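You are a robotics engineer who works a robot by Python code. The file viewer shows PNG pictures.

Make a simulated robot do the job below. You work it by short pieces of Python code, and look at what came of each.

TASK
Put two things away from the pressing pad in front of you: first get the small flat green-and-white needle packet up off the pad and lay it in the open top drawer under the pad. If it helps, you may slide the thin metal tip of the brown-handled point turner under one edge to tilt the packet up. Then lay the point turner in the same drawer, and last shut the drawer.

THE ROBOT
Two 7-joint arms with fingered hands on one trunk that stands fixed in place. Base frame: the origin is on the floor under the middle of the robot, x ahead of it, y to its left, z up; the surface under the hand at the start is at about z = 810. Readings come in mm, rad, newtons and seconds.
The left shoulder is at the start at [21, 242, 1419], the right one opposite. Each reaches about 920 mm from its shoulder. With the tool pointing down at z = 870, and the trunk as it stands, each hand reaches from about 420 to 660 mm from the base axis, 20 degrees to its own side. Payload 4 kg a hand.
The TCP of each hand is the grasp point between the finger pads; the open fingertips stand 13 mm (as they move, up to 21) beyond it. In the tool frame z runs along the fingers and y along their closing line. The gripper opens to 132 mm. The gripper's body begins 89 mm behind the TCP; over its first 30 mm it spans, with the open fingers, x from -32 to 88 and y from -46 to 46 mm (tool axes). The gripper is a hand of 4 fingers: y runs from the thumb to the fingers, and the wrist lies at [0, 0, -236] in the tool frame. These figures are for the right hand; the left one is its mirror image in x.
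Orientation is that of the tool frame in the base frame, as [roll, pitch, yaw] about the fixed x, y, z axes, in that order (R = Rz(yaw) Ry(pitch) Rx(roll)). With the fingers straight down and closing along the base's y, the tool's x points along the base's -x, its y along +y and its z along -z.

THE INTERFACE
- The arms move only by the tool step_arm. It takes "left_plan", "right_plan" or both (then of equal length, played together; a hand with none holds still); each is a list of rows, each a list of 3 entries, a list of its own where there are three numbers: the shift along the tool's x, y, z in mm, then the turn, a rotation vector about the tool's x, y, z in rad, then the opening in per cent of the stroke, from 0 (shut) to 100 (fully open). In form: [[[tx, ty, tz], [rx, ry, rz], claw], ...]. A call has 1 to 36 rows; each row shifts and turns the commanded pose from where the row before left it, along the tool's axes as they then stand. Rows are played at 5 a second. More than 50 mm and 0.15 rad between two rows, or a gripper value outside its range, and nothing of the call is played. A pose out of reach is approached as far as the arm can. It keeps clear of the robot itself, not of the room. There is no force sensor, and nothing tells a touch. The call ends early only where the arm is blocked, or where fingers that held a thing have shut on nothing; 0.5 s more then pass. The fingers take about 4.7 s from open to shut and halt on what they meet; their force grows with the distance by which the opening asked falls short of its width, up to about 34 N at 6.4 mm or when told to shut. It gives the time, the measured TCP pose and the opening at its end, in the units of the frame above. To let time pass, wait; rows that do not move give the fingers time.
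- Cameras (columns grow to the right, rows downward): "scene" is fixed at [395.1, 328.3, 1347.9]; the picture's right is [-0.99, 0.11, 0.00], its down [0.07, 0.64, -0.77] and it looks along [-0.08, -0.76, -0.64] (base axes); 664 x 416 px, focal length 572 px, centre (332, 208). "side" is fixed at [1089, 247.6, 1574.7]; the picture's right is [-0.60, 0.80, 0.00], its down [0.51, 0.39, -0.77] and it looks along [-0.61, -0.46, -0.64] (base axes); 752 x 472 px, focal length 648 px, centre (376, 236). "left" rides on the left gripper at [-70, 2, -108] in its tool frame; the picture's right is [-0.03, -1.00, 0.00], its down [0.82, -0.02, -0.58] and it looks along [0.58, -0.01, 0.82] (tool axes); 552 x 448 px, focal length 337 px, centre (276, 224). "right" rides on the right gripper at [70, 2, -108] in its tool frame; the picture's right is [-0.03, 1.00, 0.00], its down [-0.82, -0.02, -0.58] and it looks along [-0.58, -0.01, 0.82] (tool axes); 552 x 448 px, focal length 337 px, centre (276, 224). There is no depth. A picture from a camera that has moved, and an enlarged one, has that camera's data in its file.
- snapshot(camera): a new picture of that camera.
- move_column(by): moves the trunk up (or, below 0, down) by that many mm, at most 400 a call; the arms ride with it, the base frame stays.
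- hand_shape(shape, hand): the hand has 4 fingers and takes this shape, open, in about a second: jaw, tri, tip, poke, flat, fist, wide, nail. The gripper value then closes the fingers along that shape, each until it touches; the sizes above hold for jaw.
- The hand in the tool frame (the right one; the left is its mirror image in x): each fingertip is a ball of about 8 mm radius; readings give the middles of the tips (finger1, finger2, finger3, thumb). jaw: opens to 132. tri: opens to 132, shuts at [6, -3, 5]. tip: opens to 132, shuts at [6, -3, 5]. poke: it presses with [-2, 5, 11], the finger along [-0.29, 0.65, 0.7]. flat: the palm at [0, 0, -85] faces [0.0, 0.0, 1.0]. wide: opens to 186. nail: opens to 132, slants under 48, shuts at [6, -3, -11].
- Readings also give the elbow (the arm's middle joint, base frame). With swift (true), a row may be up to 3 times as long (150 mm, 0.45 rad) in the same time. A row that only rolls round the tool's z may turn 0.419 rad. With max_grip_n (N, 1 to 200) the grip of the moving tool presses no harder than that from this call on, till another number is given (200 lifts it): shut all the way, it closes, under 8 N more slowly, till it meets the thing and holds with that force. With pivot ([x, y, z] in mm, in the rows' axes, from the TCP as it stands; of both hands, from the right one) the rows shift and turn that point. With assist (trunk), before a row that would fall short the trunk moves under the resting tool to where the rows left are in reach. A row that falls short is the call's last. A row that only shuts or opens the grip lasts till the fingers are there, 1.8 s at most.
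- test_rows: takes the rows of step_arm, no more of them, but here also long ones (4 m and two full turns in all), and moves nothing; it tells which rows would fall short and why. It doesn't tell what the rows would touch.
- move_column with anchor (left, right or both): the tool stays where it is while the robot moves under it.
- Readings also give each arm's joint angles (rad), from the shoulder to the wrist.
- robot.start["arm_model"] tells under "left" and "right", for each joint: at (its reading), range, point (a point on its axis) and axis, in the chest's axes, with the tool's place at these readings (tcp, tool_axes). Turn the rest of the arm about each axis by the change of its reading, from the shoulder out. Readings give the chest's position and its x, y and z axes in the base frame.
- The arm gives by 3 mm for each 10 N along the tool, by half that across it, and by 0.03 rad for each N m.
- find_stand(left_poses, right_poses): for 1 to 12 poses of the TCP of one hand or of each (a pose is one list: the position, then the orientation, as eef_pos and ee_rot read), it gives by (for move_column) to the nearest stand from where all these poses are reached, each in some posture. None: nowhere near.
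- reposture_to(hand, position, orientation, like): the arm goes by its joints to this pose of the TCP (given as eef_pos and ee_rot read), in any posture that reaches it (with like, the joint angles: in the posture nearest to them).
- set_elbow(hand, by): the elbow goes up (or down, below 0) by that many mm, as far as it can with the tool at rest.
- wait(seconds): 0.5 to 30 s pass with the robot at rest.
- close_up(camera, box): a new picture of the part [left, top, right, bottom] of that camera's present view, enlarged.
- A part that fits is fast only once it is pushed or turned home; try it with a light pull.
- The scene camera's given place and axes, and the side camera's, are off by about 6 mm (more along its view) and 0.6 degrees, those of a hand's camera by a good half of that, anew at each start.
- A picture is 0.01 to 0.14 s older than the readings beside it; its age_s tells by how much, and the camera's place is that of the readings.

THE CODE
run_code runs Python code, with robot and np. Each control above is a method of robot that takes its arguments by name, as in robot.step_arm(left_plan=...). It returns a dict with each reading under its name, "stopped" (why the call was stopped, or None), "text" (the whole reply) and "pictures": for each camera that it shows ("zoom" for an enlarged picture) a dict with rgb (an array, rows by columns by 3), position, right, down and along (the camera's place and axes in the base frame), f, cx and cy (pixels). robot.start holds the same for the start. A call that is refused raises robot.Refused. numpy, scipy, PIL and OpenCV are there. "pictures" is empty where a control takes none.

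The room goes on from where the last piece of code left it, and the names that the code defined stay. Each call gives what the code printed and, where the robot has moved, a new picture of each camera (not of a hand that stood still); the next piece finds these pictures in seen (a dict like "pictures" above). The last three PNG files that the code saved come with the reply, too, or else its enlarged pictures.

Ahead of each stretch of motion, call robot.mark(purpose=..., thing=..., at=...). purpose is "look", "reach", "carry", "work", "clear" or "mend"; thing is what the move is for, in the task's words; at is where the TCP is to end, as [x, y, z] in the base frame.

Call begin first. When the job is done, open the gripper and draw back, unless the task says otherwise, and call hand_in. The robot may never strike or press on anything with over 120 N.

Request:
begin()

```text
The code runs in /workdir/runs/start0.
t: 0.0
left_eef_pos: [324.0, -40.2, 816.0]
left_ee_rot: [3.14, -0.002, -3.141]
left_grip_width: 131.8
left_shape: jaw
left_fingertips: [[-18.2, 73.5, 4.9], [18.2, 73.3, 4.7], [18.2, -74.0, 5.0], [-18.1, -73.8, 4.8]]
left_joint angles: [0.122, -0.105, -0.749, 1.445, 0.005, -1.606, 2.327]
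left_elbow: [84.4, 184.5, 1073.8]
right_eef_pos: [116.0, -525.5, 903.1]
right_ee_rot: [-3.14, 0.001, -3.142]
right_grip_width: 132.0
right_shape: jaw
right_fingertips: [[17.4, 74.5, 5.2], [-18.1, 74.0, 5.5], [-17.7, -74.4, 5.2], [17.8, -74.3, 4.6]]
right_joint angles: [-0.323, 1.766, -1.011, 2.042, 0.688, -0.36, -0.55]
right_elbow: [49.0, -594.1, 1454.4]
trunk travel left (down, up): [-645.0, 111.0]
chest position: [0.5, -0.2, 1417.1]
chest axes: [[1.0, 0.0, -0.0034], [0.0, 1.0, 0.0001], [0.0034, -0.0001, 1.0]]
at 0 s; pictures: scene, right, left, side
```

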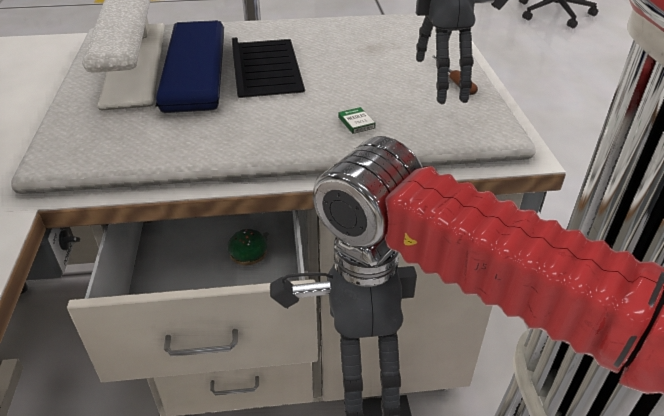

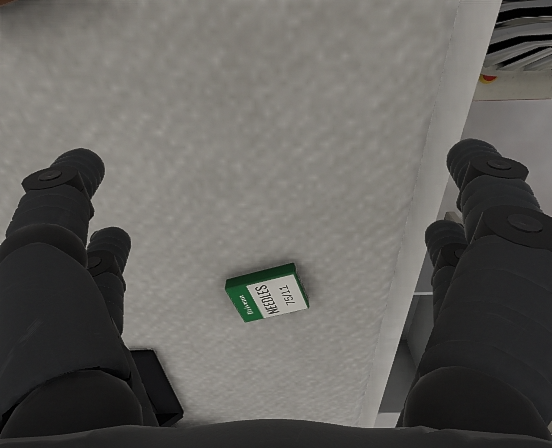

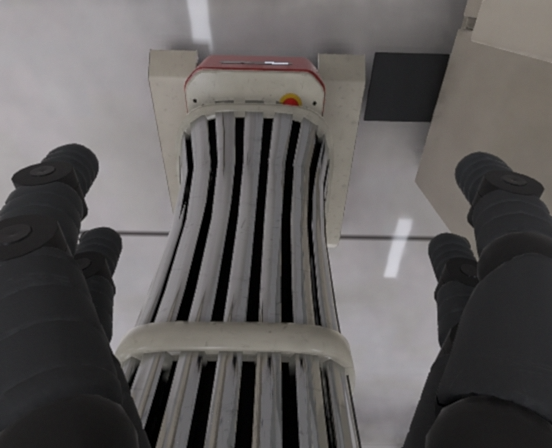

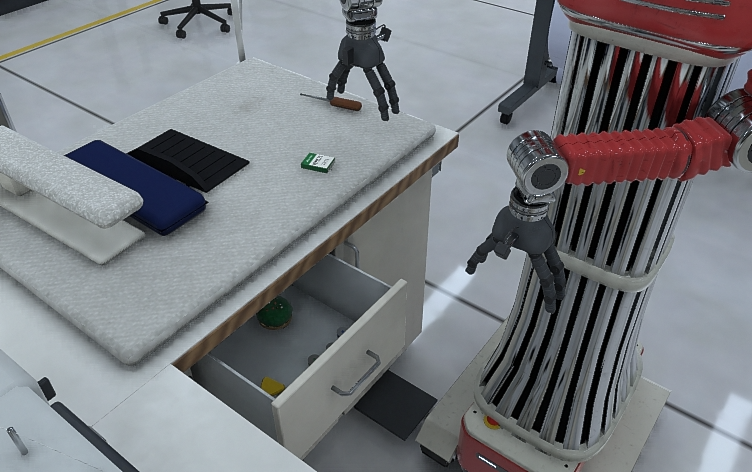

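```python
import numpy as np
from PIL import Image
print(robot.start.keys())
print(robot.start['text'])
print(robot.start['arm_model'])
P0=robot.start['pictures']
for k,v in P0.items():
    print(k,{a:b for a,b in v.items() if a!='rgb'})
def save(p,name):
    Image.fromarray(np.asarray(p['rgb']).astype(np.uint8)).save(name)
z1=robot.close_up(camera='side',box=[280,70,400,190])['pictures']['zoom']
z2=robot.close_up(camera='scene',box=[320,40,500,150])['pictures']['zoom']
z3=robot.close_up(camera='side',box=[170,230,430,470])['pictures']['zoom']
save(z1,'z1.png');save(z2,'z2.png');save(z3,'z3.png')
print({a:b for a,b in z1.items() if a!='rgb'},z1['rgb'].shape)
```

```text
dict_keys(['stopped', 'text', 't', 'left_eef_pos', 'left_ee_rot', 'left_grip_width', 'left_shape', 'left_fingertips', 'left_joint angles', 'left_elbow', 'right_eef_pos', 'right_ee_rot', 'right_grip_width', 'right_shape', 'right_fingertips', 'right_joint angles', 'right_elbow', 'trunk travel left (down, up)', 'chest position', 'chest axes', 'pictures', 'arm_model'])
t: 0.0
left_eef_pos: [324.0, -40.2, 816.0]
left_ee_rot: [3.14, -0.002, -3.141]
left_grip_width: 131.8
left_shape: jaw
left_fingertips: [[-18.2, 73.5, 4.9], [18.2, 73.3, 4.7], [18.2, -74.0, 5.0], [-18.1, -73.8, 4.8]]
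left_joint angles: [0.122, -0.105, -0.749, 1.445, 0.005, -1.606, 2.327]
left_elbow: [84.4, 184.5, 1073.8]
right_eef_pos: [116.0, -525.5, 903.1]
right_ee_rot: [-3.14, 0.001, -3.142]
right_grip_width: 132.0
right_shape: jaw
right_fingertips: [[17.4, 74.5, 5.2], [-18.1, 74.0, 5.5], [-17.7, -74.4, 5.2], [17.8, -74.3, 4.6]]
right_joint angles: [-0.323, 1.766, -1.011, 2.042, 0.688, -0.36, -0.55]
right_elbow: [49.0, -594.1, 1454.4]
trunk travel left (down, up): [-645.0, 111.0]
chest position: [0.5, -0.2, 1417.1]
chest axes: [[1.0, 0.0, -0.0034], [0.0, 1.0, 0.0001], [0.0034, -0.0001, 1.0]]
{'left': {'at': [0.12287, -0.10455, -0.74962, 1.44548, 0.00559, -1.60518, 2.32652], 'range': [[-1.15192, 2.96706], [-0.40143, 2.56563], [-2.56563, 2.56563], [0.03491, 2.51327], [-2.86234, 2.86234], [-2.00713, 2.00713], [-3.00197, 3.00197]], 'point': [[19.5, 170.5, 1.5], [19.5, 242.5, 1.5], [32.5, 231.4, -103.2], [84.9, 184.7, -342.6], [161.8, 112.5, -369.6], [323.3, -39.6, -361.7], [323.4, -39.6, -416.7]], 'axis': [[0.0, -1.0, 0.0001], [0.9924, 0.0, 0.1229], [-0.1222, 0.1045, 0.987], [-0.6855, -0.728, -0.0078], [-0.7274, 0.6853, -0.0359], [-0.6857, -0.7279, -0.0023], [-0.0026, -0.0006, 1.0]], 'slides': [False, False, False, False, False, False, False], 'tcp': [323.9, -39.5, -598.0], 'tool_axes': [[-1.0, -0.0002, -0.0026], [-0.0002, 1.0, 0.0006], [0.0026, 0.0006, -1.0]]}, 'right': {'at': [-0.32254, 1.76592, -1.01037, 2.04256, 0.68783, -0.35901, -0.54995], 'range': [[-1.15192, 2.96706], [-0.40143, 2.56563], [-2.56563, 2.56563], [0.03491, 2.51327], [-2.86234, 2.86234], [-2.00713, 2.00713], [-3.00197, 3.00197]], 'point': [[19.5, -170.3, 1.5], [19.5, -242.3, 1.5], [26.0, -346.3, 21.0], [48.7, -594.2, 37.1], [73.3, -592.2, -69.0], [114.7, -525.7, -276.7], [114.9, -525.7, -331.7]], 'axis': [[0.0, -1.0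, 0.0001], [-0.9485, 0.0, 0.3167], [0.0614, -0.981, 0.184], [0.9686, 0.1031, 0.2263], [0.1868, 0.2995, -0.9356], [0.8526, -0.5225, 0.0029], [0.0034, 0.0, -1.0]], 'slides': [False, False, False, False, False, False, False], 'tcp': [115.5, -525.7, -513.0], 'tool_axes': [[-1.0, -0.0001, -0.0034], [-0.0001, 1.0, 0.0], [0.0034, 0.0, -1.0]]}}
scene {'position': array([ 395.1,  328.3, 1347.9]), 'right': array([-0.9942,  0.1072,  0.    ]), 'down': array([ 0.069 ,  0.6401, -0.7652]), 'along': array([-0.0821, -0.7608, -0.6438]), 'f': 571.5, 'cx': 332.0, 'cy': 208.0, 'age_s': 0.06}
right {'position': array([  44.5, -524.9, 1011.4]), 'right': array([2.530e-02, 9.997e-01, 3.000e-04]), 'down': array([ 0.8168, -0.0209,  0.5766]), 'along': array([ 0.5764, -0.0144, -0.817 ]), 'f': 337.2, 'cx': 276.0, 'cy': 224.0, 'age_s': 0.037}
left {'position': array([394.2, -38. , 925.5]), 'right': array([ 2.320e-02, -9.998e-01, -8.000e-04]), 'down': array([-0.8157, -0.0195,  0.5782]), 'along': array([-0.578 , -0.0128, -0.8159]), 'f': 337.2, 'cx': 276.0, 'cy': 224.0, 'age_s': 0.031}
side {'position': array([1089. ,  247.6, 1574.7]), 'right': array([-0.6008,  0.7994,  0.    ]), 'down': array([ 0.5129,  0.3855, -0.767 ]), 'along': array([-0.6132, -0.4608, -0.6416]), 'f': 648.4, 'cx': 376.0, 'cy': 236.0, 'age_s': 0.118}
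{'position': array([1089. ,  247.6, 1574.7]), 'right': array([-0.6008,  0.7994,  0.    ]), 'down': array([ 0.5129,  0.3855, -0.767 ]), 'along': array([-0.6132, -0.4608, -0.6416]), 'f': 2550.4, 'cx': 517.6, 'cy': 652.9, 'age_s': 0.118} (472, 752, 3)
at 0 s; pictures: z1.png, z2.png, z3.png
```

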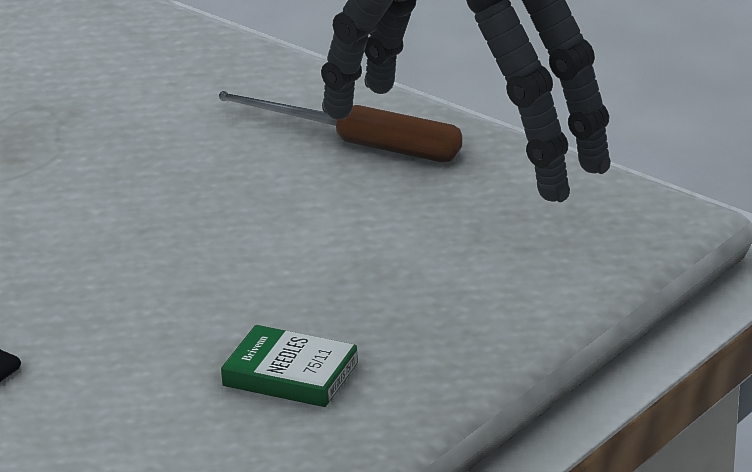

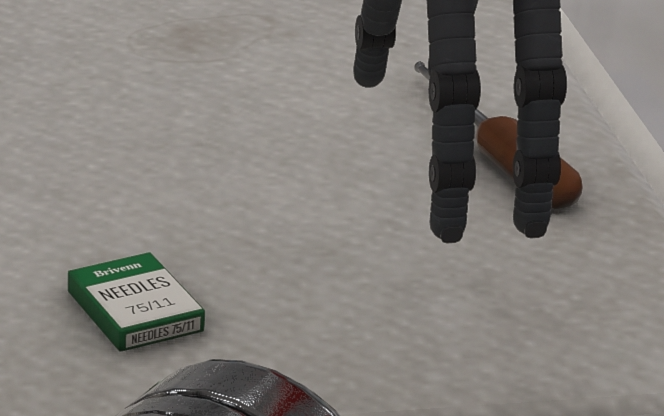

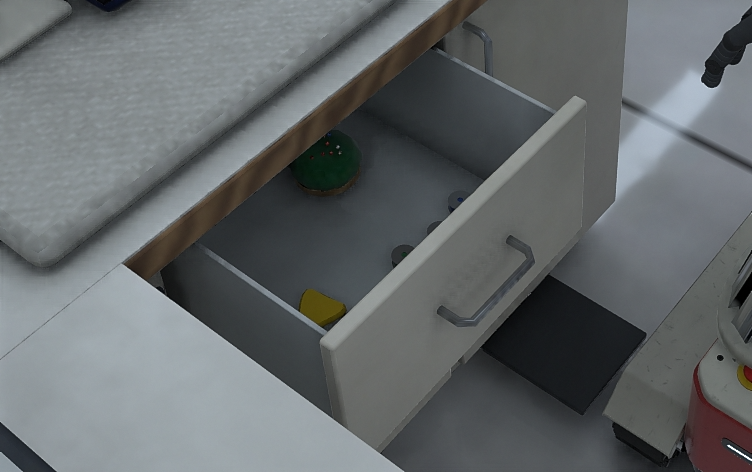

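```python
def ray(p,u,v):
    d=np.array(p['along'])+np.array(p['right'])*(u-p['cx'])/p['f']+np.array(p['down'])*(v-p['cy'])/p['f']
    return np.array(p['position'],float),d/np.linalg.norm(d)
def tri(*obs):
    A=np.zeros((3,3));b=np.zeros(3);rs=[]
    for p,u,v in obs:
        o,d=ray(p,u,v);M=np.eye(3)-np.outer(d,d);A+=M;b+=M@o;rs.append((o,M))
    x=np.linalg.solve(A,b)
    return x.round(1),[round(float(np.linalg.norm(M@(x-o))),1) for o,M in rs]
def onz(p,u,v,z):
    o,d=ray(p,u,v);return (o+d*(z-o[2])/d[2]).round(1)
def proj(p,X):
    d=np.array(X,float)-p['position'];w=d@p['along']
    return np.array([p['cx']+p['f']*(d@p['right'])/w,p['cy']+p['f']*(d@p['down'])/w])
def zoom(cam,box,name=None):
    p=robot.close_up(camera=cam,box=box)['pictures']['zoom']
    if name: save(p,name)
    return p
a=zoom('side',[290,142,350,182],'a.png')
b=zoom('scene',[325,100,389,140],'b.png')
c=zoom('right',[210,245,325,338],'c.png')
for p in (a,b,c): print(p['f'],p['cx'],p['cy'])
```

```text
7651.2 1036.8 1109.2
5929.1 72.6 1121.0
1618.4 316.8 -100.0
at 0 s; pictures: a.png, b.png, c.png
```

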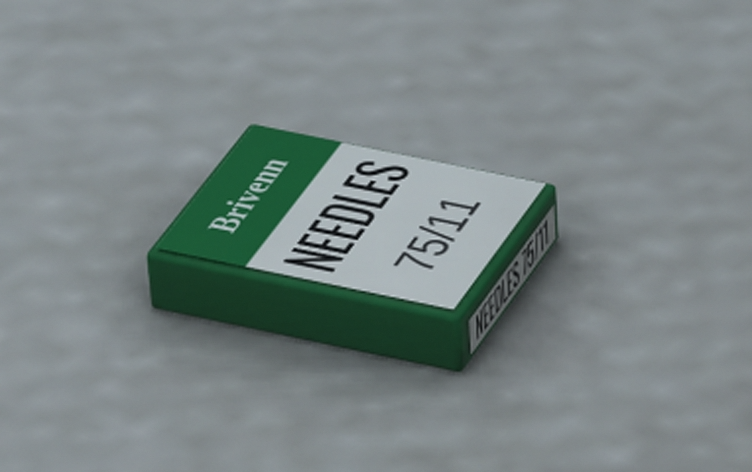

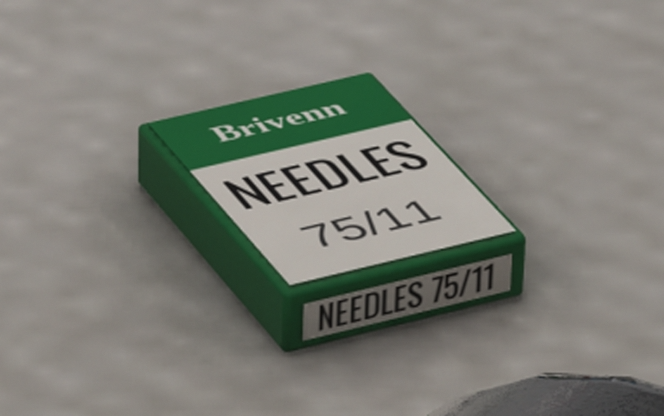

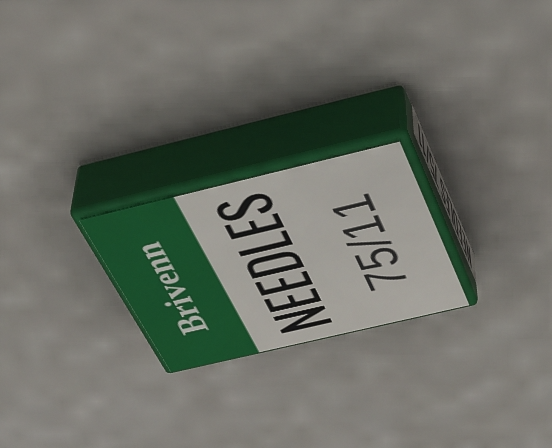

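```python
# label corners: TL (near N), TR, BR, BL
L={'wTL':((246,266),(190,170),(259,352)),'wTR':((341,142),(412,119),(174,197)),'wBR':((546,185),(516,231),(400,142)),'wBL':((454,309),(289,285),(470,305)),
'TL':((148,251),(139,125),(168,374)),'TR':((250,123),(371,72),(71,215)),'BR':((555,185),(525,236),(410,133)),'BL':((461,317),(286,294),(478,305))}
for k,(pa,pb,pc) in L.items():
    print(k,tri((a,*pa),(b,*pb),(c,*pc)),tri((a,*pa),(b,*pb)),tri((a,*pa),(c,*pc)),tri((b,*pb),(c,*pc)))
print('bottom BL',tri((a,461,372),(b,286,352)))
print('bottom BR',tri((a,557,238),(b,523,294),(c,403,85)))
d=zoom('side',[292,75,372,125],'a.png')
e=zoom('scene',[410,45,500,105],'b.png')
f=zoom('scene',[50,190,340,400],'c.png')
```

```text
wTL (array([ 276.8, -539.8,  824.2]), [4.5, 4.8, 2.2]) (array([ 281.9, -530.2,  831.6]), [2.8, 2.8]) (array([ 271.9, -540.6,  825.6]), [0.2, 0.2]) (array([ 280.4, -541.9,  820.3]), [1.2, 1.2])
wTR (array([ 237. , -552. ,  824.7]), [4.3, 4.7, 2.0]) (array([ 242.3, -542.8,  831.7]), [2.9, 2.9]) (array([ 232.6, -552.4,  826.5]), [0.2, 0.2]) (array([ 240.2, -554.2,  820.6]), [1.2, 1.2])
wBR (array([ 225.3, -514.7,  824.4]), [4.4, 4.6, 2.0]) (array([ 230.7, -505.1,  831.6]), [2.7, 2.7]) (array([ 221. , -515.4,  826.2]), [1.1, 1.1]) (array([ 228.4, -516.5,  820.6]), [1.0, 1.0])
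wBL (array([ 265. , -502.4,  824. ]), [4.6, 4.7, 2.1]) (array([ 270.3, -492.8,  831.6]), [2.8, 2.8]) (array([ 260.2, -503.5,  825.5]), [0.9, 0.9]) (array([ 268.5, -504.1,  820.3]), [1.1, 1.1])
TL (array([ 283.3, -556.8,  823.7]), [4.6, 5.0, 2.3]) (array([ 288.5, -547.1,  831.1]), [3.1, 3.1]) (array([ 278.3, -557.4,  825.2]), [0.2, 0.2]) (array([ 287.1, -559. ,  819.4]), [1.2, 1.2])
TR (array([ 241.4, -569.6,  824.2]), [4.3, 4.8, 2.0]) (array([ 246.7, -560.4,  831. ]), [3.0, 3.0]) (array([ 237.1, -569.9,  825.9]), [0.2, 0.2]) (array([ 244.8, -571.9,  819.9]), [1.2, 1.2])
BR (array([ 223.9, -513.3,  824.1]), [4.3, 4.6, 1.9]) (array([ 229.3, -504.2,  831.2]), [2.8, 2.8]) (array([ 219.7, -514.1,  825.9]), [0.8, 0.8]) (array([ 226.9, -515. ,  820.3]), [1.2, 1.2])
BL (array([ 265.7, -500.7,  823.4]), [4.8, 4.8, 2.2]) (array([ 271.1, -490.5,  831.3]), [2.7, 2.7]) (array([ 260.7, -501.8,  824.9]), [1.2, 1.2]) (array([ 269.2, -502.5,  819.6]), [1.0, 1.0])
bottom BL (array([ 270.7, -491.6,  819.3]), [2.6, 2.6])
bottom BR (array([ 223.7, -513.8,  812.7]), [4.4, 4.5, 1.9])
at 0 s; pictures: a.png, b.png, c.png
```

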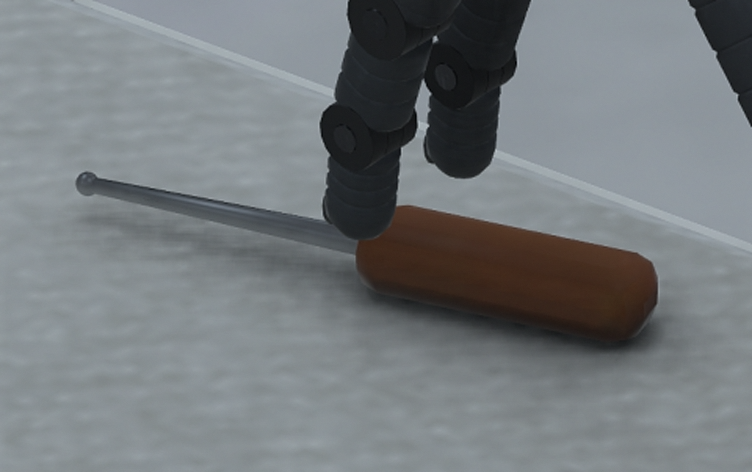

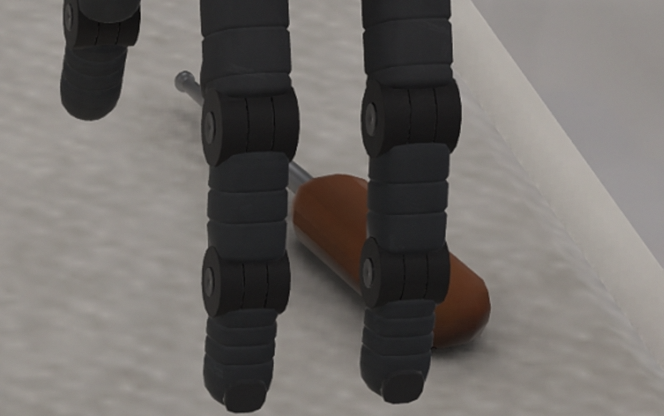

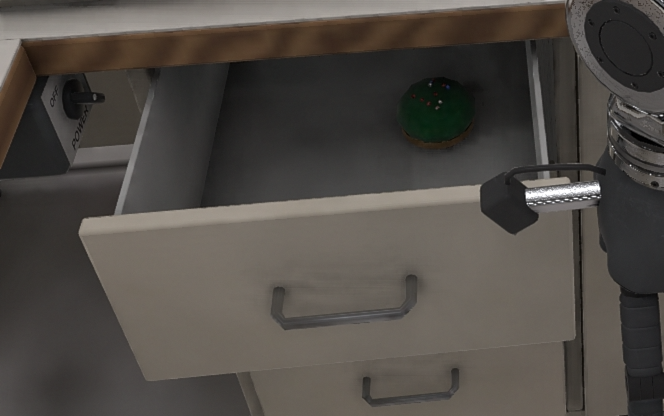

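```python
from scipy.spatial.transform import Rotation as Rot
from PIL import ImageDraw
S=robot.start
def RR(rpy): return Rot.from_euler('xyz',rpy).as_matrix()
def tips(r,h):
    return np.array(r[h+'_eef_pos'])+np.array(r[h+'_fingertips'])@RR(r[h+'_ee_rot']).T
def overlay(p,pts,name,rad=None,gain=1.0):
    im=Image.fromarray(np.clip(np.asarray(p['rgb']).astype(float)*gain,0,255).astype(np.uint8));dr=ImageDraw.Draw(im)
    for i,X in enumerate(pts):
        u,v=proj(p,X);r=3 if rad is None else rad*p['f']/((np.array(X)-p['position'])@p['along'])
        dr.ellipse([u-r,v-r,u+r,v+r],outline=(255,0,0));dr.text((u+r,v+r),str(i),fill=(255,255,0))
    im.save(name)
g=zoom('side',[315,60,415,130]);overlay(g,tips(S,'right'),'a.png',8,1.5)
h=zoom('scene',[400,45,496,110]);overlay(h,tips(S,'right'),'b.png',8,1.5)
i_=zoom('side',[455,235,585,320]);overlay(i_,tips(S,'left'),'c.png',8,1.5)
for p,hh in((g,'right'),(h,'right'),(i_,'left')):
    print([proj(p,X).round(1) for X in tips(S,hh)])
```

```text
[array([567.4, 359.2]), array([498.4, 405.4]), array([129.2, 263.9]), array([199.4, 220.9])]
[array([441.2, 338.2]), array([300.5, 345.7]), array([166.3,  79.8]), array([291.5,  72.1])]
[array([530.8, 418.3]), array([584. , 345.8]), array([150.5, 147. ]), array([ 92.2, 210. ])]
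at 0 s; pictures: a.png, b.png, c.png
```

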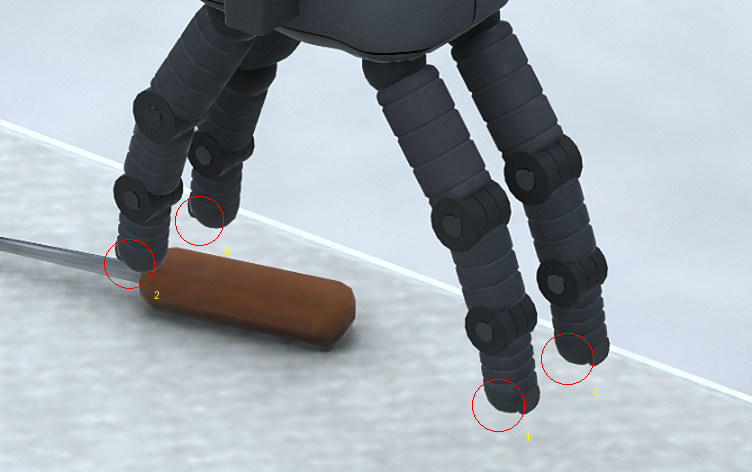

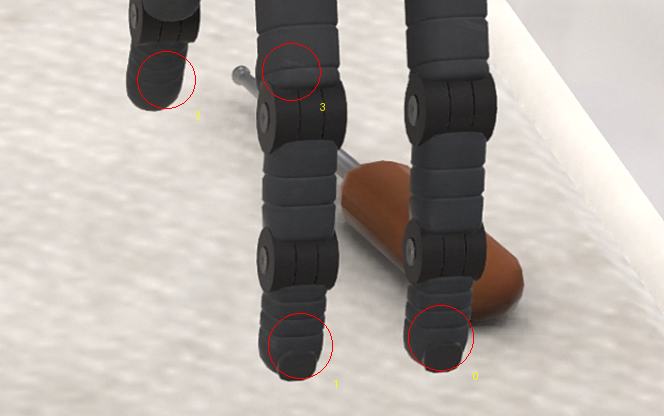

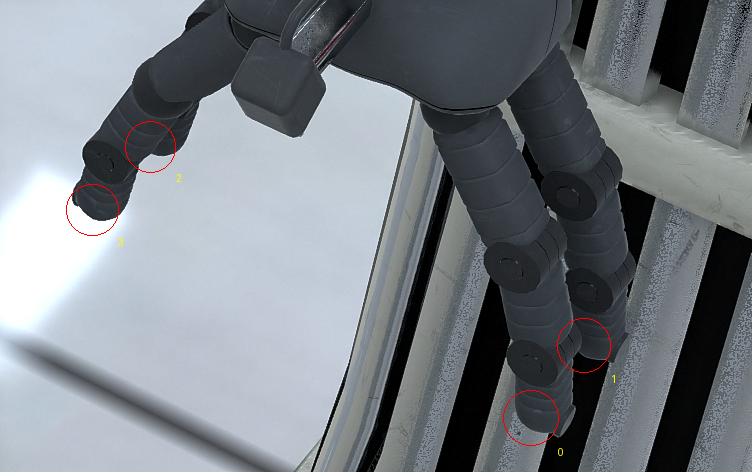

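```python
from scipy.optimize import least_squares
for p in (a,d,g,i_,z1,z3,P0['side']): p['cam']='side'
for p in (b,e,f,h,z2,P0['scene']): p['cam']='scene'
for p in (c,P0['right']): p['cam']='right'
P0['left']['cam']='left'
cams=['side','scene','right','left']
COR={k:np.zeros(6) for k in cams}
def fix(p,cor=None,cam=None):
    cor=COR[cam or p['cam']] if cor is None else cor
    M=np.array([p['right'],p['down'],p['along']]).T
    M2=M@Rot.from_rotvec(cor[3:]).as_matrix()
    q=dict(p);q['position']=np.array(p['position'])+M@cor[:3];q['right'],q['down'],q['along']=M2.T
    return q
tr=tips(S,'right');tl=tips(S,'left')
known=[(g,tr[0],(579,339)),(g,tr[1],(510,387)),(g,tr[2],(142,247)),(g,tr[3],(213,204)),
(h,tr[0],(435,338)),(h,tr[1],(291,345)),(h,tr[2],(154,82)),
(i_,tl[0],(542,406)),(i_,tl[1],(597,334)),(i_,tl[2],(165,132)),(i_,tl[3],(103,196))]
shared={k:[(a,pa),(b,pb),(c,pc)] for k,(pa,pb,pc) in L.items()}
shared['ball']=[(d,(87,184)),(e,(184,81))]
shared['dfo+']=[(z3,(333,347)),(f,(80,235))]
shared['dfi+']=[(z3,(321,340)),(f,(82,219))]
shared['dfi-']=[(z3,(575,96)),(f,(569,177))]
shared['h+']=[(z3,(441,311)),(f,(278,290))]
shared['h-']=[(z3,(511,240)),(f,(411,279))]
shared['tabcorner']=[(z3,(123,264)),(f,(22,40))]
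shared['dfb-']=[(z3,(582,237)),(f,(575,339))]
def bundle():
    keys=list(shared)
    X0=[tri(*[(p,*uv) for p,uv in shared[k]])[0] for k in keys]
    def res(x):
        cor={k:x[6*i:6*i+6] for i,k in enumerate(cams)};X=x[24:].reshape(-1,3);r=[]
        for k in cams:
            s=1 if k in('side','scene') else .55
            r+=list(cor[k][:3]/(np.array([3.5,3.5,6])*s))+list(cor[k][3:]/(0.0065*s))
        def e_(p,Xw,uv,sig):
            q=fix(p,cor[p['cam']]);w=(Xw-q['position'])@q['along']
            return list((proj(q,Xw)-uv)*w/p['f']/sig)
        for p,Xw,uv in known: r+=e_(p,Xw,uv,1.5)
        for k,Xw in zip(keys,X):
            for p,uv in shared[k]: r+=e_(p,Xw,uv,0.8 if p['cam'] in('side','scene') else 0.5)
        return np.array(r)
    s=least_squares(res,np.r_[np.zeros(24),np.ravel(X0)],x_scale=np.r_[[1,1,1,.001,.001,.001]*4,np.ones(3*len(keys))])
    for i,k in enumerate(cams): COR[k]=s.x[6*i:6*i+6];print(k,COR[k].round(4))
    out=dict(zip(keys,s.x[24:].reshape(-1,3)))
    for k in keys: print(k,out[k].round(1))
    print('cost',s.cost)
    return out
W=bundle()
print('pk bottom',tri((fix(a),461,372),(fix(b),286,352)),tri((fix(a),557,238),(fix(b),523,294),(fix(c),403,85)))
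j=zoom('side',[235,255,385,405]);j['cam']='side';overlay(j,[],'a.png',gain=2.2)
k_=zoom('scene',[90,205,330,305]);k_['cam']='scene';overlay(k_,[],'b.png',gain=2.0)
```

```text
side [ 2.4903e+00  3.4093e+00  4.2368e+00 -1.1000e-03 -4.9000e-03 -1.2000e-03]
scene [-2.6000e+00 -3.1568e+00 -6.3029e+00 -3.3000e-03  3.1000e-03  8.3000e-03]
right [ 1.2786e+00  1.2133e+00 -3.0422e+00 -1.7000e-03  1.3000e-03 -6.0000e-04]
left [-0. -0.  0.  0.  0. -0.]
wTL [ 279.2 -539.5  823.2]
wTR [ 239.2 -551.9  823.3]
wBR [ 227.6 -514.3  823.1]
wBL [ 267.5 -501.8  823.1]
TL [ 285.7 -556.6  822.6]
TR [ 243.6 -569.7  822.7]
BR [ 226.2 -512.8  822.7]
BL [ 268.2 -500.1  822.5]
ball [  58.4 -761.4  819.6]
dfo+ [ 707.4 -227.7  733.8]
dfi+ [ 708.5 -240.   735.3]
dfi- [ 359.8 -245.5  728.2]
h+ [ 585.5 -226.4  652. ]
h- [ 485.2 -226.2  651. ]
tabcorner [ 772.2 -384.4  785. ]
dfb- [ 361.1 -232.   537.7]
cost 25.840979063341393
pk bottom (array([ 268.3, -499.9,  811.2]), [0.0, 0.0]) (array([ 225.9, -513.4,  811.2]), [0.2, 0.3, 0.2])
at 0 s; pictures: a.png, b.png
```

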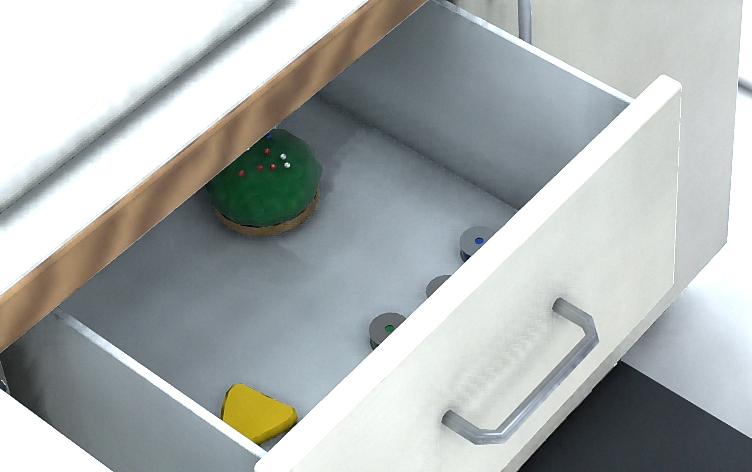

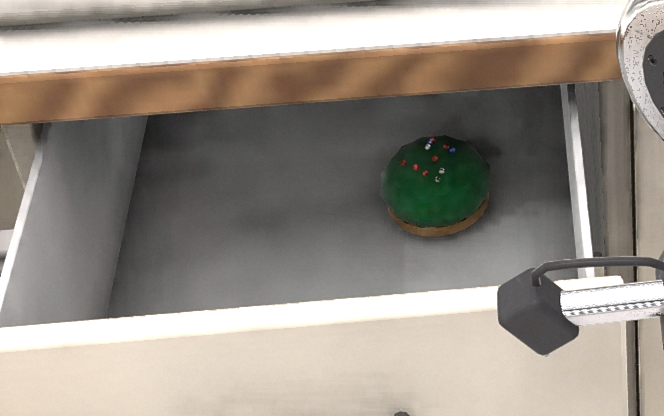

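```python
for n,(u,v) in enumerate(zip([(241,173),(259,167),(273,167),(267,151),(283,156),(287,164)],[(403,163),(415,167),(425,173),(435,159),(442,171),(437,179)])):
    shared['pin%d'%n]=[(j,u),(k_,v)]
del shared['dfi-']
W=bundle()
J=fix(j);K=fix(k_);Z3=fix(z3);F=fix(f);SD=fix(P0['side']);SC=fix(P0['scene'])
for z in (560,570,580,590,600):
    print(z,'floor edge x-',onz(J,330,103,z),onz(J,515,210,z),' x+',onz(K,147,120,z),onz(K,108,312,z))
    print('   pinc base near',onz(J,262,236,z),onz(K,438,238,z),' bobbins',onz(J,479,241,z+11),onz(J,446,291,z+11),onz(J,389,328,z+11),'chalk',onz(J,255,412,z+8))
for z in (700,710,720):
    print(z,'wall x- top',onz(J,445,3,z),onz(J,630,100,z),onz(K,570,90,z),onz(K,586,255,z),'wall x+',onz(J,60,313,z),onz(J,262,452,z),onz(K,42,150,z),onz(K,3,295,z))
print('table edge top',onz(F,22,40,785),onz(F,565,3,785),onz(SC,565,173,785),onz(Z3,123,264,785),onz(Z3,450,0,785),onz(SD,459,134,785))
for z in (750,755,760): print('table edge bottom',onz(F,36,75,z),onz(F,565,37,z),onz(Z3,145,280,z),onz(Z3,485,3,z))
D=fix(d);E=fix(e)
print('turner',onz(D,87,184,820),onz(D,368,243,822),onz(D,640,297,822),onz(E,184,81,820),onz(E,468,318,822))
m=zoom('scene',[60,280,340,400]);m['cam']='scene';overlay(m,[],'a.png',gain=1.2)
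n_=zoom('side',[320,335,400,410]);n_['cam']='side';overlay(n_,[],'b.png',gain=1.5)
```

```text
side [ 3.0550e-01  2.6423e+00  3.0810e+00 -1.7000e-03 -3.1000e-03 -2.5000e-03]
scene [-2.6233e+00  6.6510e-01 -5.6361e+00  8.0000e-04  2.6000e-03  1.0300e-02]
right [ 1.3377e+00  1.4025e+00 -3.2273e+00 -1.9000e-03  1.3000e-03 -6.0000e-04]
left [ 0. -0. -0. -0.  0. -0.]
wTL [ 279.5 -539.5  823.3]
wTR [ 239.4 -551.9  823.4]
wBR [ 227.9 -514.2  823.2]
wBL [ 267.8 -501.7  823.2]
TL [ 286.  -556.5  822.8]
TR [ 243.9 -569.7  822.8]
BR [ 226.5 -512.7  822.9]
BL [ 268.5 -500.1  822.6]
ball [  58.6 -761.2  819.9]
dfo+ [ 707.7 -227.9  733.8]
dfi+ [ 708.9 -240.2  735.3]
h+ [ 585.9 -226.1  652.6]
h- [ 485.8 -225.7  651.9]
tabcorner [ 772.6 -384.8  785.2]
dfb- [ 362.3 -230.8  540. ]
pin0 [ 493.1 -482.1  605.3]
pin1 [ 484.4 -473.8  608.6]
pin2 [ 477.8 -468.   607.1]
pin3 [ 470.8 -479.9  608.6]
pin4 [ 466.3 -470.1  606.1]
pin5 [ 469.7 -463.2  605.6]
cost 30.452043294429174
560 floor edge x- [ 378.5 -514.5  560. ] [ 378.9 -347.5  560. ]  x+ [ 691.9 -602.8  560. ] [ 691.5 -409.3  560. ]
   pinc base near [ 497.3 -465.7  560. ] [ 473.7 -451.2  560. ]  bobbins [ 421.8 -342.8  571. ] [ 466.8 -332.9  571. ] [ 510.9 -341.9  571. ] chalk [ 605.8 -365.4  568. ]
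570 floor edge x- [ 385.5 -506.9  570. ] [ 386.  -341.7  570. ]  x+ [ 688.2 -590.9  570. ] [ 687.8 -400.   570. ]
   pinc base near [ 503.1 -458.6  570. ] [ 472.8 -441.3  570. ]  bobbins [ 428.5 -336.9  581. ] [ 473.  -327.1  581. ] [ 516.7 -336.   581. ] chalk [ 610.6 -359.3  578. ]
580 floor edge x- [ 392.5 -499.4  580. ] [ 393.  -335.8  580. ]  x+ [ 684.5 -579.1  580. ] [ 684.1 -390.6  580. ]
   pinc base near [ 509.  -451.6  580. ] [ 471.8 -431.4  580. ]  bobbins [ 435.2 -331.   591. ] [ 479.2 -321.2  591. ] [ 522.5 -330.1  591. ] chalk [ 615.4 -353.2  588. ]
590 floor edge x- [ 399.6 -491.9  590. ] [ 400.  -329.9  590. ]  x+ [ 680.8 -567.3  590. ] [ 680.4 -381.2  590. ]
   pinc base near [ 514.8 -444.5  590. ] [ 470.9 -421.5  590. ]  bobbins [ 441.8 -325.1  601. ] [ 485.5 -315.4  601. ] [ 528.3 -324.2  601. ] chalk [ 620.2 -347.1  598. ]
600 floor edge x- [ 406.6 -484.3  600. ] [ 407. -324.  600.]  x+ [ 677.1 -555.4  600. ] [ 676.7 -371.8  600. ]
   pinc base near [ 520.7 -437.5  600. ] [ 469.9 -411.6  600. ]  bobbins [ 448.5 -319.2  611. ] [ 491.7 -309.6  611. ] [ 534.  -318.4  611. ] chalk [ 625. -341.  608.]
700 wall x- top [ 365.1 -412.1  700. ] [ 364.9 -265.5  700. ] [ 376.5 -433.5  700. ] [ 377.3 -288.9  700. ] wall x+ [ 685.9 -415.7  700. ] [ 685.1 -264.4  700. ] [ 699.9 -416.8  700. ] [ 699.3 -297.8  700. ]
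710 wall x- top [ 373.4 -404.5  710. ] [ 373.2 -259.6  710. ] [ 376.8 -421.8  710. ] [ 377.6 -279.3  710. ] wall x+ [ 690.6 -408.1  710. ] [ 689.8 -258.5  710. ] [ 695.3 -405.3  710. ] [ 694.6 -288.1  710. ]
720 wall x- top [ 381.7 -396.9  720. ] [ 381.5 -253.7  720. ] [ 377.2 -410.   720. ] [ 377.9 -269.8  720. ] wall x+ [ 695.2 -400.5  720. ] [ 694.4 -252.6  720. ] [ 690.6 -393.8  720. ] [ 690.  -278.4  720. ]
table edge top [ 773.  -387.4  785. ] [ 349.6 -381.4  785. ] [ -69.2 -378.9  785. ] [ 773.3 -383.   785. ] [ 372.3 -387.   785. ] [ -67.2 -386.7  785. ]
table edge bottom [ 773.1 -385.7  750. ] [ 350.7 -380.6  750. ] [ 759.2 -384.2  750. ] [ 322.8 -384.   750. ]
table edge bottom [ 770.  -379.7  755. ] [ 351.1 -374.7  755. ] [ 761.2 -380.3  755. ] [ 327.4 -380.2  755. ]
table edge bottom [ 766.8 -373.7  760. ] [ 351.5 -368.7  760. ] [ 763.2 -376.5  760. ] [ 332.1 -376.3  760. ]
turner [  58.5 -761.2  820. ] [  41.5 -680.4  822. ] [  21.8 -607.9  822. ] [  58.7 -760.9  820. ] [  19.9 -603.1  822. ]
at 0 s; pictures: a.png, b.png
```

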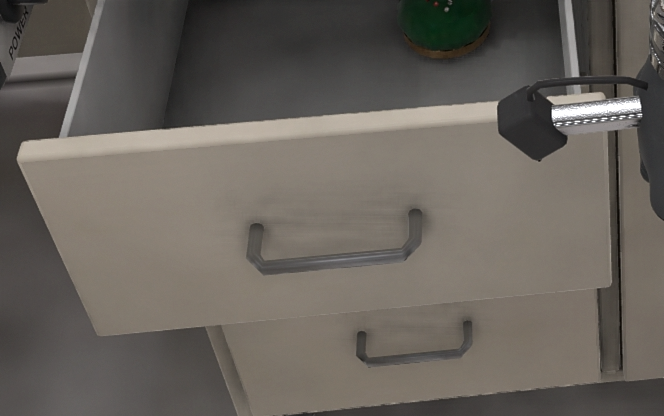

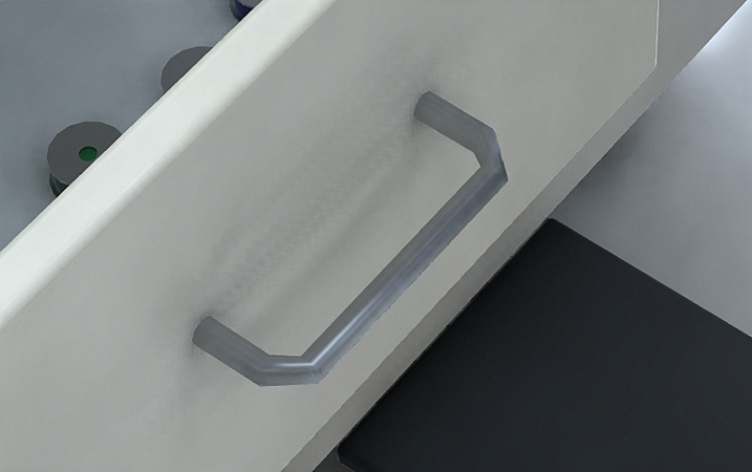

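```python
def onplane(p,u,v,ax,val):
    o,d=ray(p,u,v);return (o+d*(val-o[ax])/d[ax]).round(1)
M_=fix(m);N_=fix(n_)
print('top handle posts',tri((M_,257,229),(N_,203,329)),tri((M_,415,214),(N_,425,104)))
print('bar ends',tri((M_,266,268),(N_,312,370)),tri((M_,404,254),(N_,497,172)))
print('lower posts',onplane(M_,361,335,0,586),onplane(M_,467,324,0,486))
print('lower front x+ edge',onplane(M_,207,328,0,709),onplane(M_,238,410,0,709))
print('chalk',[onz(J,u,v,572) for u,v in [(237,384),(296,410),(296,422),(258,443),(224,405)]])
print('pad edge',[onz(SD,u,v,790) for u,v in [(135,365),(435,135)]],[onz(SC,u,v,790) for u,v in [(20,193),(530,160)]])
def Rdown(yang_deg,tilt=(0,0,0)):
    a_=np.radians(yang_deg);y=np.array([np.cos(a_),np.sin(a_),0]);z=np.array([0,0,-1.]);x=np.cross(y,z)
    return Rot.from_rotvec(np.radians(tilt)).as_matrix()@np.array([x,y,z]).T
def pose(p,R): return list(map(float,p))+list(map(float,Rot.from_matrix(R).as_euler('xyz')))
poses=[pose([256,-535,826],Rdown(17.4)),pose([640,-300,580],Rdown(90)),pose([31,-643,826],Rdown(13.5)),pose([520,-300,580],Rdown(90)),pose([450,-310,880],Rdown(90))]
r=robot.find_stand(right_poses=poses);print(r['text'])
for q in poses: print(robot.find_stand(right_poses=[q])['text'])
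print(robot.test_rows(right_plan=[[[-140,-10,30],[0,0,1.267],50]]))
w1=zoom('side',[470,115,600,260],'a.png');w2=zoom('scene',[260,125,440,345],'b.png');w3=zoom('side',[310,0,420,125],'c.png')
```

```text
top handle posts (array([ 585. , -227.4,  651.1]), [1.3, 1.3]) (array([ 485.5, -227.4,  650.8]), [1.3, 1.3])
bar ends (array([ 576.7, -196.1,  650.5]), [0.6, 0.6]) (array([ 492.1, -196.7,  650.3]), [0.8, 0.8])
lower posts [ 586.  -419.7  237.3] [ 486.  -412.4  248.1]
lower front x+ edge [ 709.  -393.5  310.7] [ 709.  -394.3  174. ]
chalk [array([ 599.3, -386.2,  572. ]), array([ 591.8, -344.5,  572. ]), array([ 598.2, -338.5,  572. ]), array([ 622.7, -346. ,  572. ]), array([ 615.2, -381.4,  572. ])]
pad edge [array([ 809.5, -421.6,  790. ]), array([ -22.7, -424.3,  790. ])] [array([ 810.5, -428.6,  790. ]), array([ -22.2, -415.1,  790. ])]
by: -500.0
by: 0.0
by: -500.0
by: 0.0
by: -400.0
by: 0.0
{'stopped': None, 'text': 'every row is in reach\nright fingertips at the last pose, as now bent (base frame): [[320.0, -496.0, 869.0], [331.0, -531.0, 869.0], [190.0, -575.0, 869.0], [179.0, -541.0, 869.0]]', 'every row is in reach': '', 'right fingertips at the last pose, as now bent (base frame)': [[320.0, -496.0, 869.0], [331.0, -531.0, 869.0], [190.0, -575.0, 869.0], [179.0, -541.0, 869.0]], 'pictures': {}}
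at 0 s; pictures: scene, side, a.png, b.png, c.png
```

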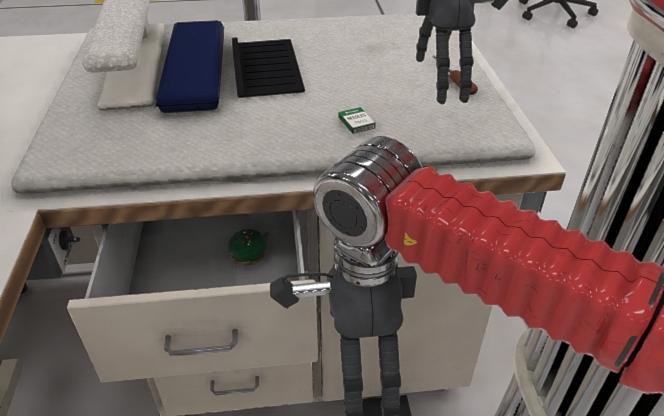

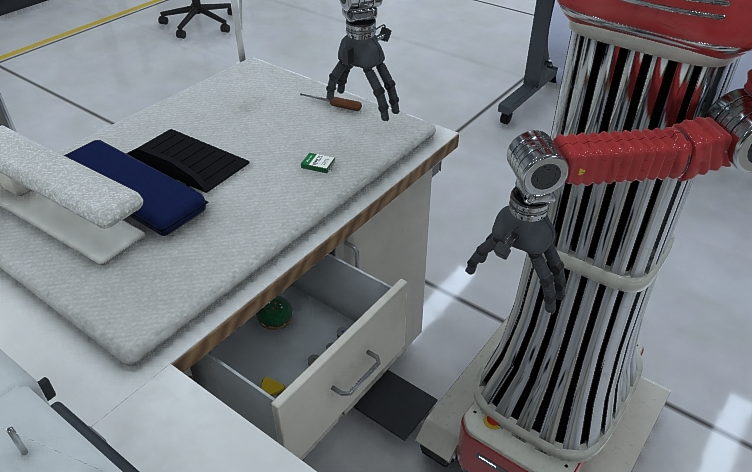

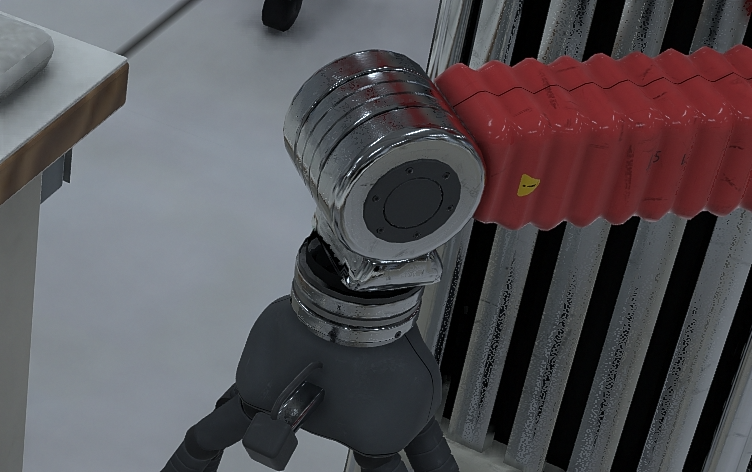

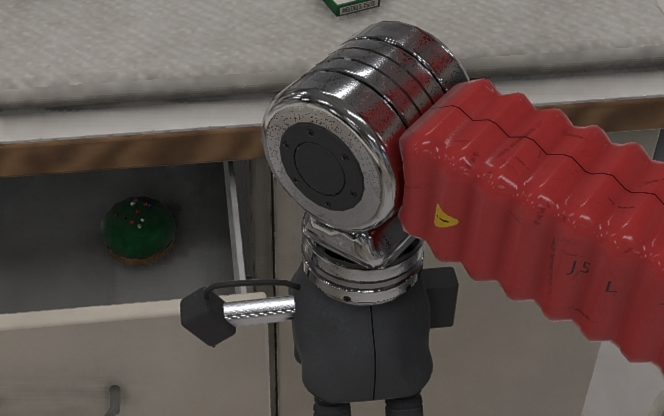

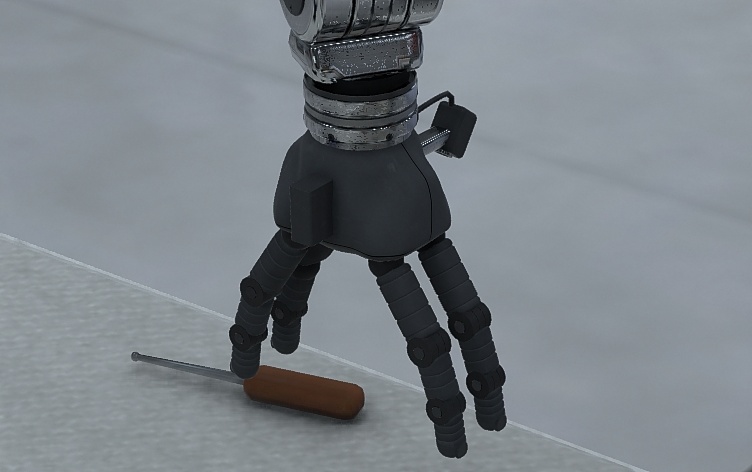

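```python
from scipy.spatial.transform import Slerp
from scipy.interpolate import PchipInterpolator
last=S
CMD={'p':np.array(S['right_eef_pos'],float),'R':RR(S['right_ee_rot']),'c':100.}
def make(ways,step=30,rstep=0.11,nmin=1,ease=True,start=None):
    st=start or CMD
    ps=[st['p']]+[np.array(w[0],float) for w in ways];Rs=[st['R']]+[w[1] for w in ways];cs=[st['c']]+[w[2] for w in ways]
    seg=[max(np.linalg.norm(ps[i+1]-ps[i])/step,Rot.from_matrix(Rs[i].T@Rs[i+1]).magnitude()/rstep,1e-3) for i in range(len(ways))]
    T=np.r_[0,np.cumsum(seg)]
    n=max(nmin,int(np.ceil(T[-1]))+(2 if ease else 0))
    w=np.ones(n)
    if ease and n>=4: w[0]=w[-1]=.35;w[1]=w[-2]=.7
    t=np.minimum(np.cumsum(w)/w.sum()*T[-1],T[-1])
    P=PchipInterpolator(T,np.array(ps))(t);Q=Slerp(T,Rot.from_matrix(np.array(Rs)))(t).as_matrix();C=np.interp(t,T,cs)
    rows=[];p,R=st['p'],st['R']
    for pp,RRr,cc in zip(P,Q,C):
        rows.append([(R.T@(pp-p)).tolist(),Rot.from_matrix(R.T@RRr).as_rotvec().tolist(),float(cc)]);p,R=pp,RRr
    return rows,{'p':p,'R':R,'c':float(C[-1])},P,Q
def report(r):
    global last;last=r
    print('stopped',r['stopped'],'t',r['t'])
    for k in('right_eef_pos','right_ee_rot','right_grip_width','right_fingertips','right_joint angles','right_elbow','chest position','left_eef_pos'): print(k,r.get(k))
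    print('cmd',CMD['p'].round(1),'rot err',Rot.from_matrix(CMD['R'].T@RR(r['right_ee_rot'])).as_rotvec().round(3))
def go(ways,kw={},**k):
    rows,end,P,Q=make(ways,**k)
    t=robot.test_rows(right_plan=rows)
    if 'every row is in reach' not in t['text']: print('NOT RUN',t['text']);return None
    r=robot.step_arm(right_plan=rows,**kw);CMD.update(end);print(len(rows),'rows');report(r);return r
pk=np.mean([W[k] for k in('TL','TR','BR','BL')],axis=0);print(pk)
robot.mark(purpose='reach',thing='needle packet',at=[float(pk[0]),float(pk[1]),826.])
r=go([([pk[0],pk[1],865],Rdown(17.3),47)],nmin=14)
```

```text
[ 256.19887768 -534.74793637  822.76841799]
14 rows
stopped None t 3.9
right_eef_pos [256.1, -535.2, 864.8]
right_ee_rot [3.14, -0.001, 1.87]
right_grip_width 61.2
right_fingertips [[17.0, 38.3, 5.4], [-18.1, 38.0, 5.0], [-17.9, -37.8, 5.2], [17.8, -38.8, 5.3]]
right_joint angles [-0.113, 1.41, -0.721, 1.719, 1.19, -0.789, 0.059]
right_elbow [34.1, -587.9, 1342.1]
chest position [0.5, -0.2, 1417.1]
left_eef_pos [324.3, -40.3, 815.9]
cmd [ 256.2 -534.7  865. ] rot err [-0.002  0.001  0.003]
at 4 s; pictures: scene, right, side
```

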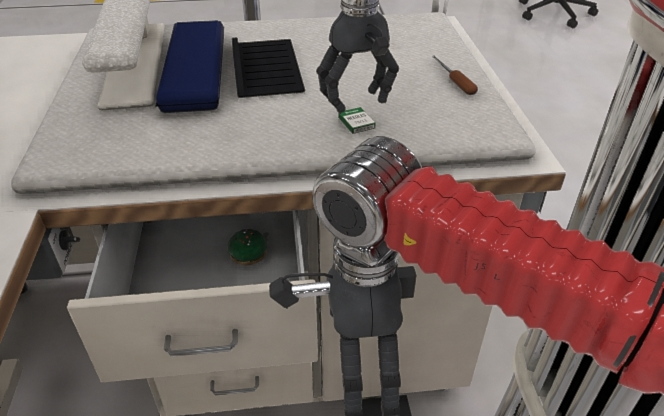

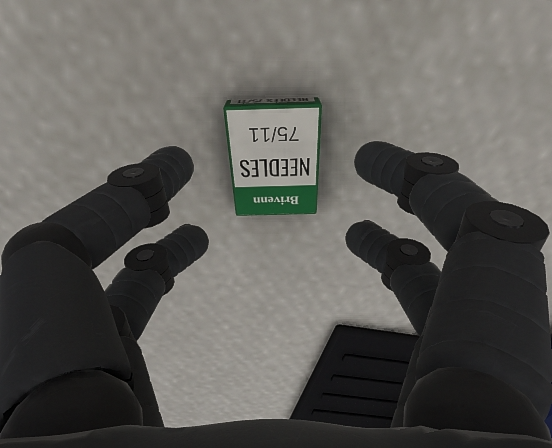

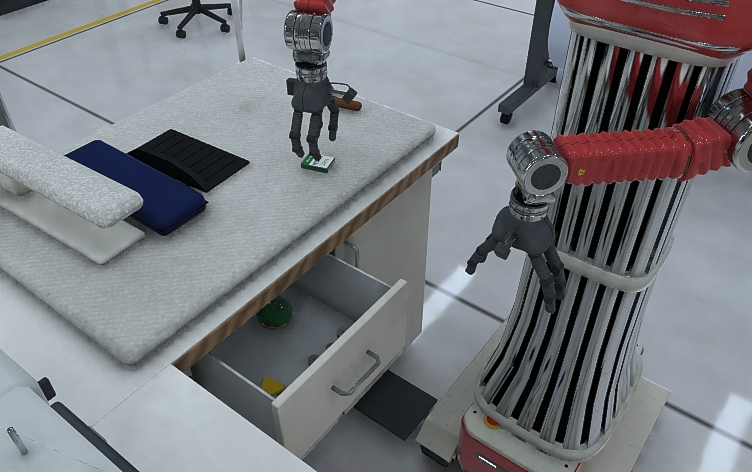

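```python
c2=zoom('right',[195,85,355,225],'a.png');c2['cam']='right'
e2=zoom('scene',[420,48,495,100],'b.png');e2['cam']='scene'
h2=zoom('scene',[305,60,410,140]);h2['cam']='scene';overlay(fix(h2),tips(last,'right'),'c.png',8,1.5)
for k in L: print(k,proj(fix(c2),W[k]).round(1))
```

```text
wTL [412.5 305.2]
wTR [149.5 311.6]
wBR [123.6  58.1]
wBL [426.3  49.3]
TL [414.1 399.5]
TR [154.  405.7]
BR [115.9  44.2]
BL [434.2  37.8]
at 4 s; pictures: a.png, b.png, c.png
```

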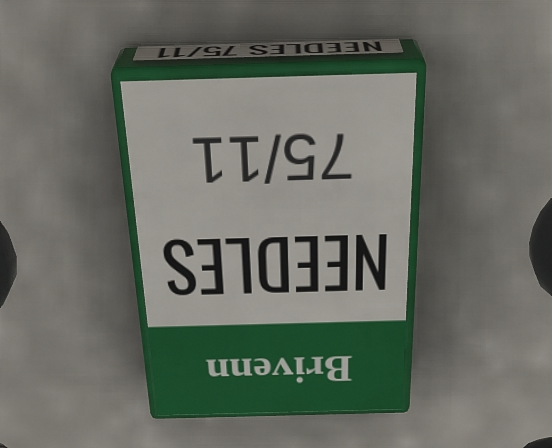

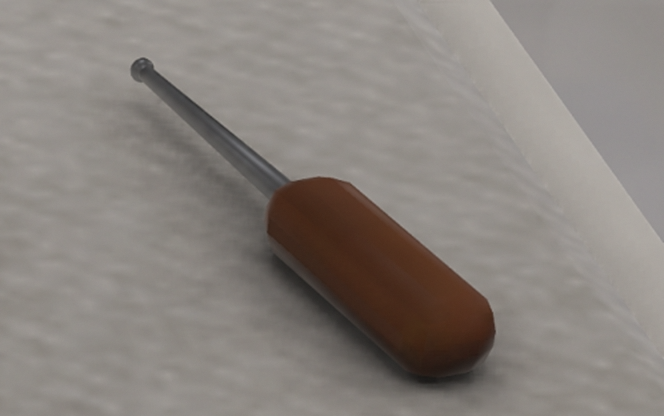

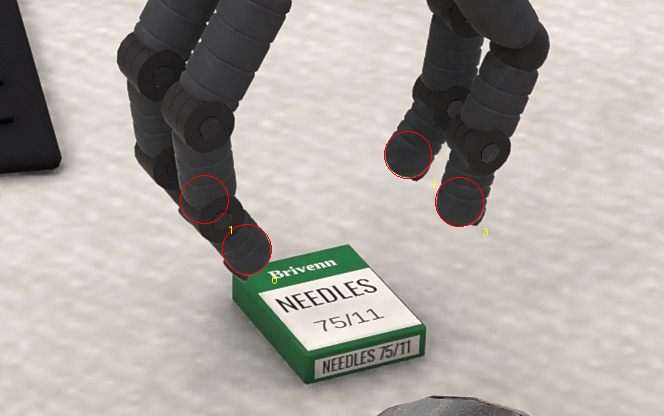

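```python
for k,uv in {'wTL':(406,321),'wTR':(148,327),'wBR':(121,81),'wBL':(416,73),'TL':(409,412),'TR':(151,418),'BR':(111,69),'BL':(426,61)}.items(): shared[k].append((c2,uv))
t2=tips(last,'right')
known+=[(h2,t2[0],(247,249)),(h2,t2[2],(409,154)),(h2,t2[3],(460,202))]
shared['bBL']=[(a,(461,372)),(b,(286,352)),(c2,(414,37))]
shared['bBR']=[(a,(557,238)),(b,(523,294)),(c,(403,85)),(c2,(123,46))]
W=bundle()
pk=np.mean([W[k] for k in('TL','TR','BR','BL')],axis=0);print(pk)
v=W['wTL']-W['wTR']+W['wBL']-W['wBR'];print(np.degrees(np.arctan2(v[1],v[0])))
q=dict(seen['right']);q['cam']='right';overlay(fix(q),t2,'a.png',8,1.6)
```

```text
side [ 3.7150e-01  2.9341e+00  3.1794e+00 -1.5000e-03 -3.2000e-03 -2.8000e-03]
scene [-2.7059e+00  5.3200e-01 -4.8284e+00  5.0000e-04  3.7000e-03  9.1000e-03]
right [ 1.0601e+00 -3.9660e-01 -5.4618e+00 -1.3000e-03 -1.1000e-03  1.6000e-03]
left [-0. -0. -0. -0. -0. -0.]
wTL [ 278.5 -540.7  822.4]
wTR [ 238.4 -553.1  822.3]
wBR [ 226.7 -515.2  822.2]
wBL [ 266.7 -502.7  822.4]
TL [ 285.1 -557.8  821.7]
TR [ 242.6 -571.   821.7]
BR [ 225.2 -513.8  821.9]
BL [ 267.5 -501.   821.7]
ball [  57.5 -762.5  819.1]
dfo+ [ 707.  -228.8  732.1]
dfi+ [ 708.1 -241.   733.7]
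h+ [ 585. -227.  651.]
h- [ 484.8 -226.5  650.4]
tabcorner [ 772.  -385.9  783.4]
dfb- [ 361.  -231.7  538.3]
pin0 [ 492.  -483.4  603.5]
pin1 [ 483.3 -475.1  606.8]
pin2 [ 476.7 -469.3  605.4]
pin3 [ 469.7 -481.1  606.9]
pin4 [ 465.2 -471.4  604.4]
pin5 [ 468.6 -464.5  603.9]
bBL [ 267.2 -501.1  810. ]
bBR [ 225.2 -514.1  810.2]
cost 33.88492125820405
[ 255.08933657 -535.93121717  821.77717999]
17.247223870767424
at 4 s; pictures: a.png
```

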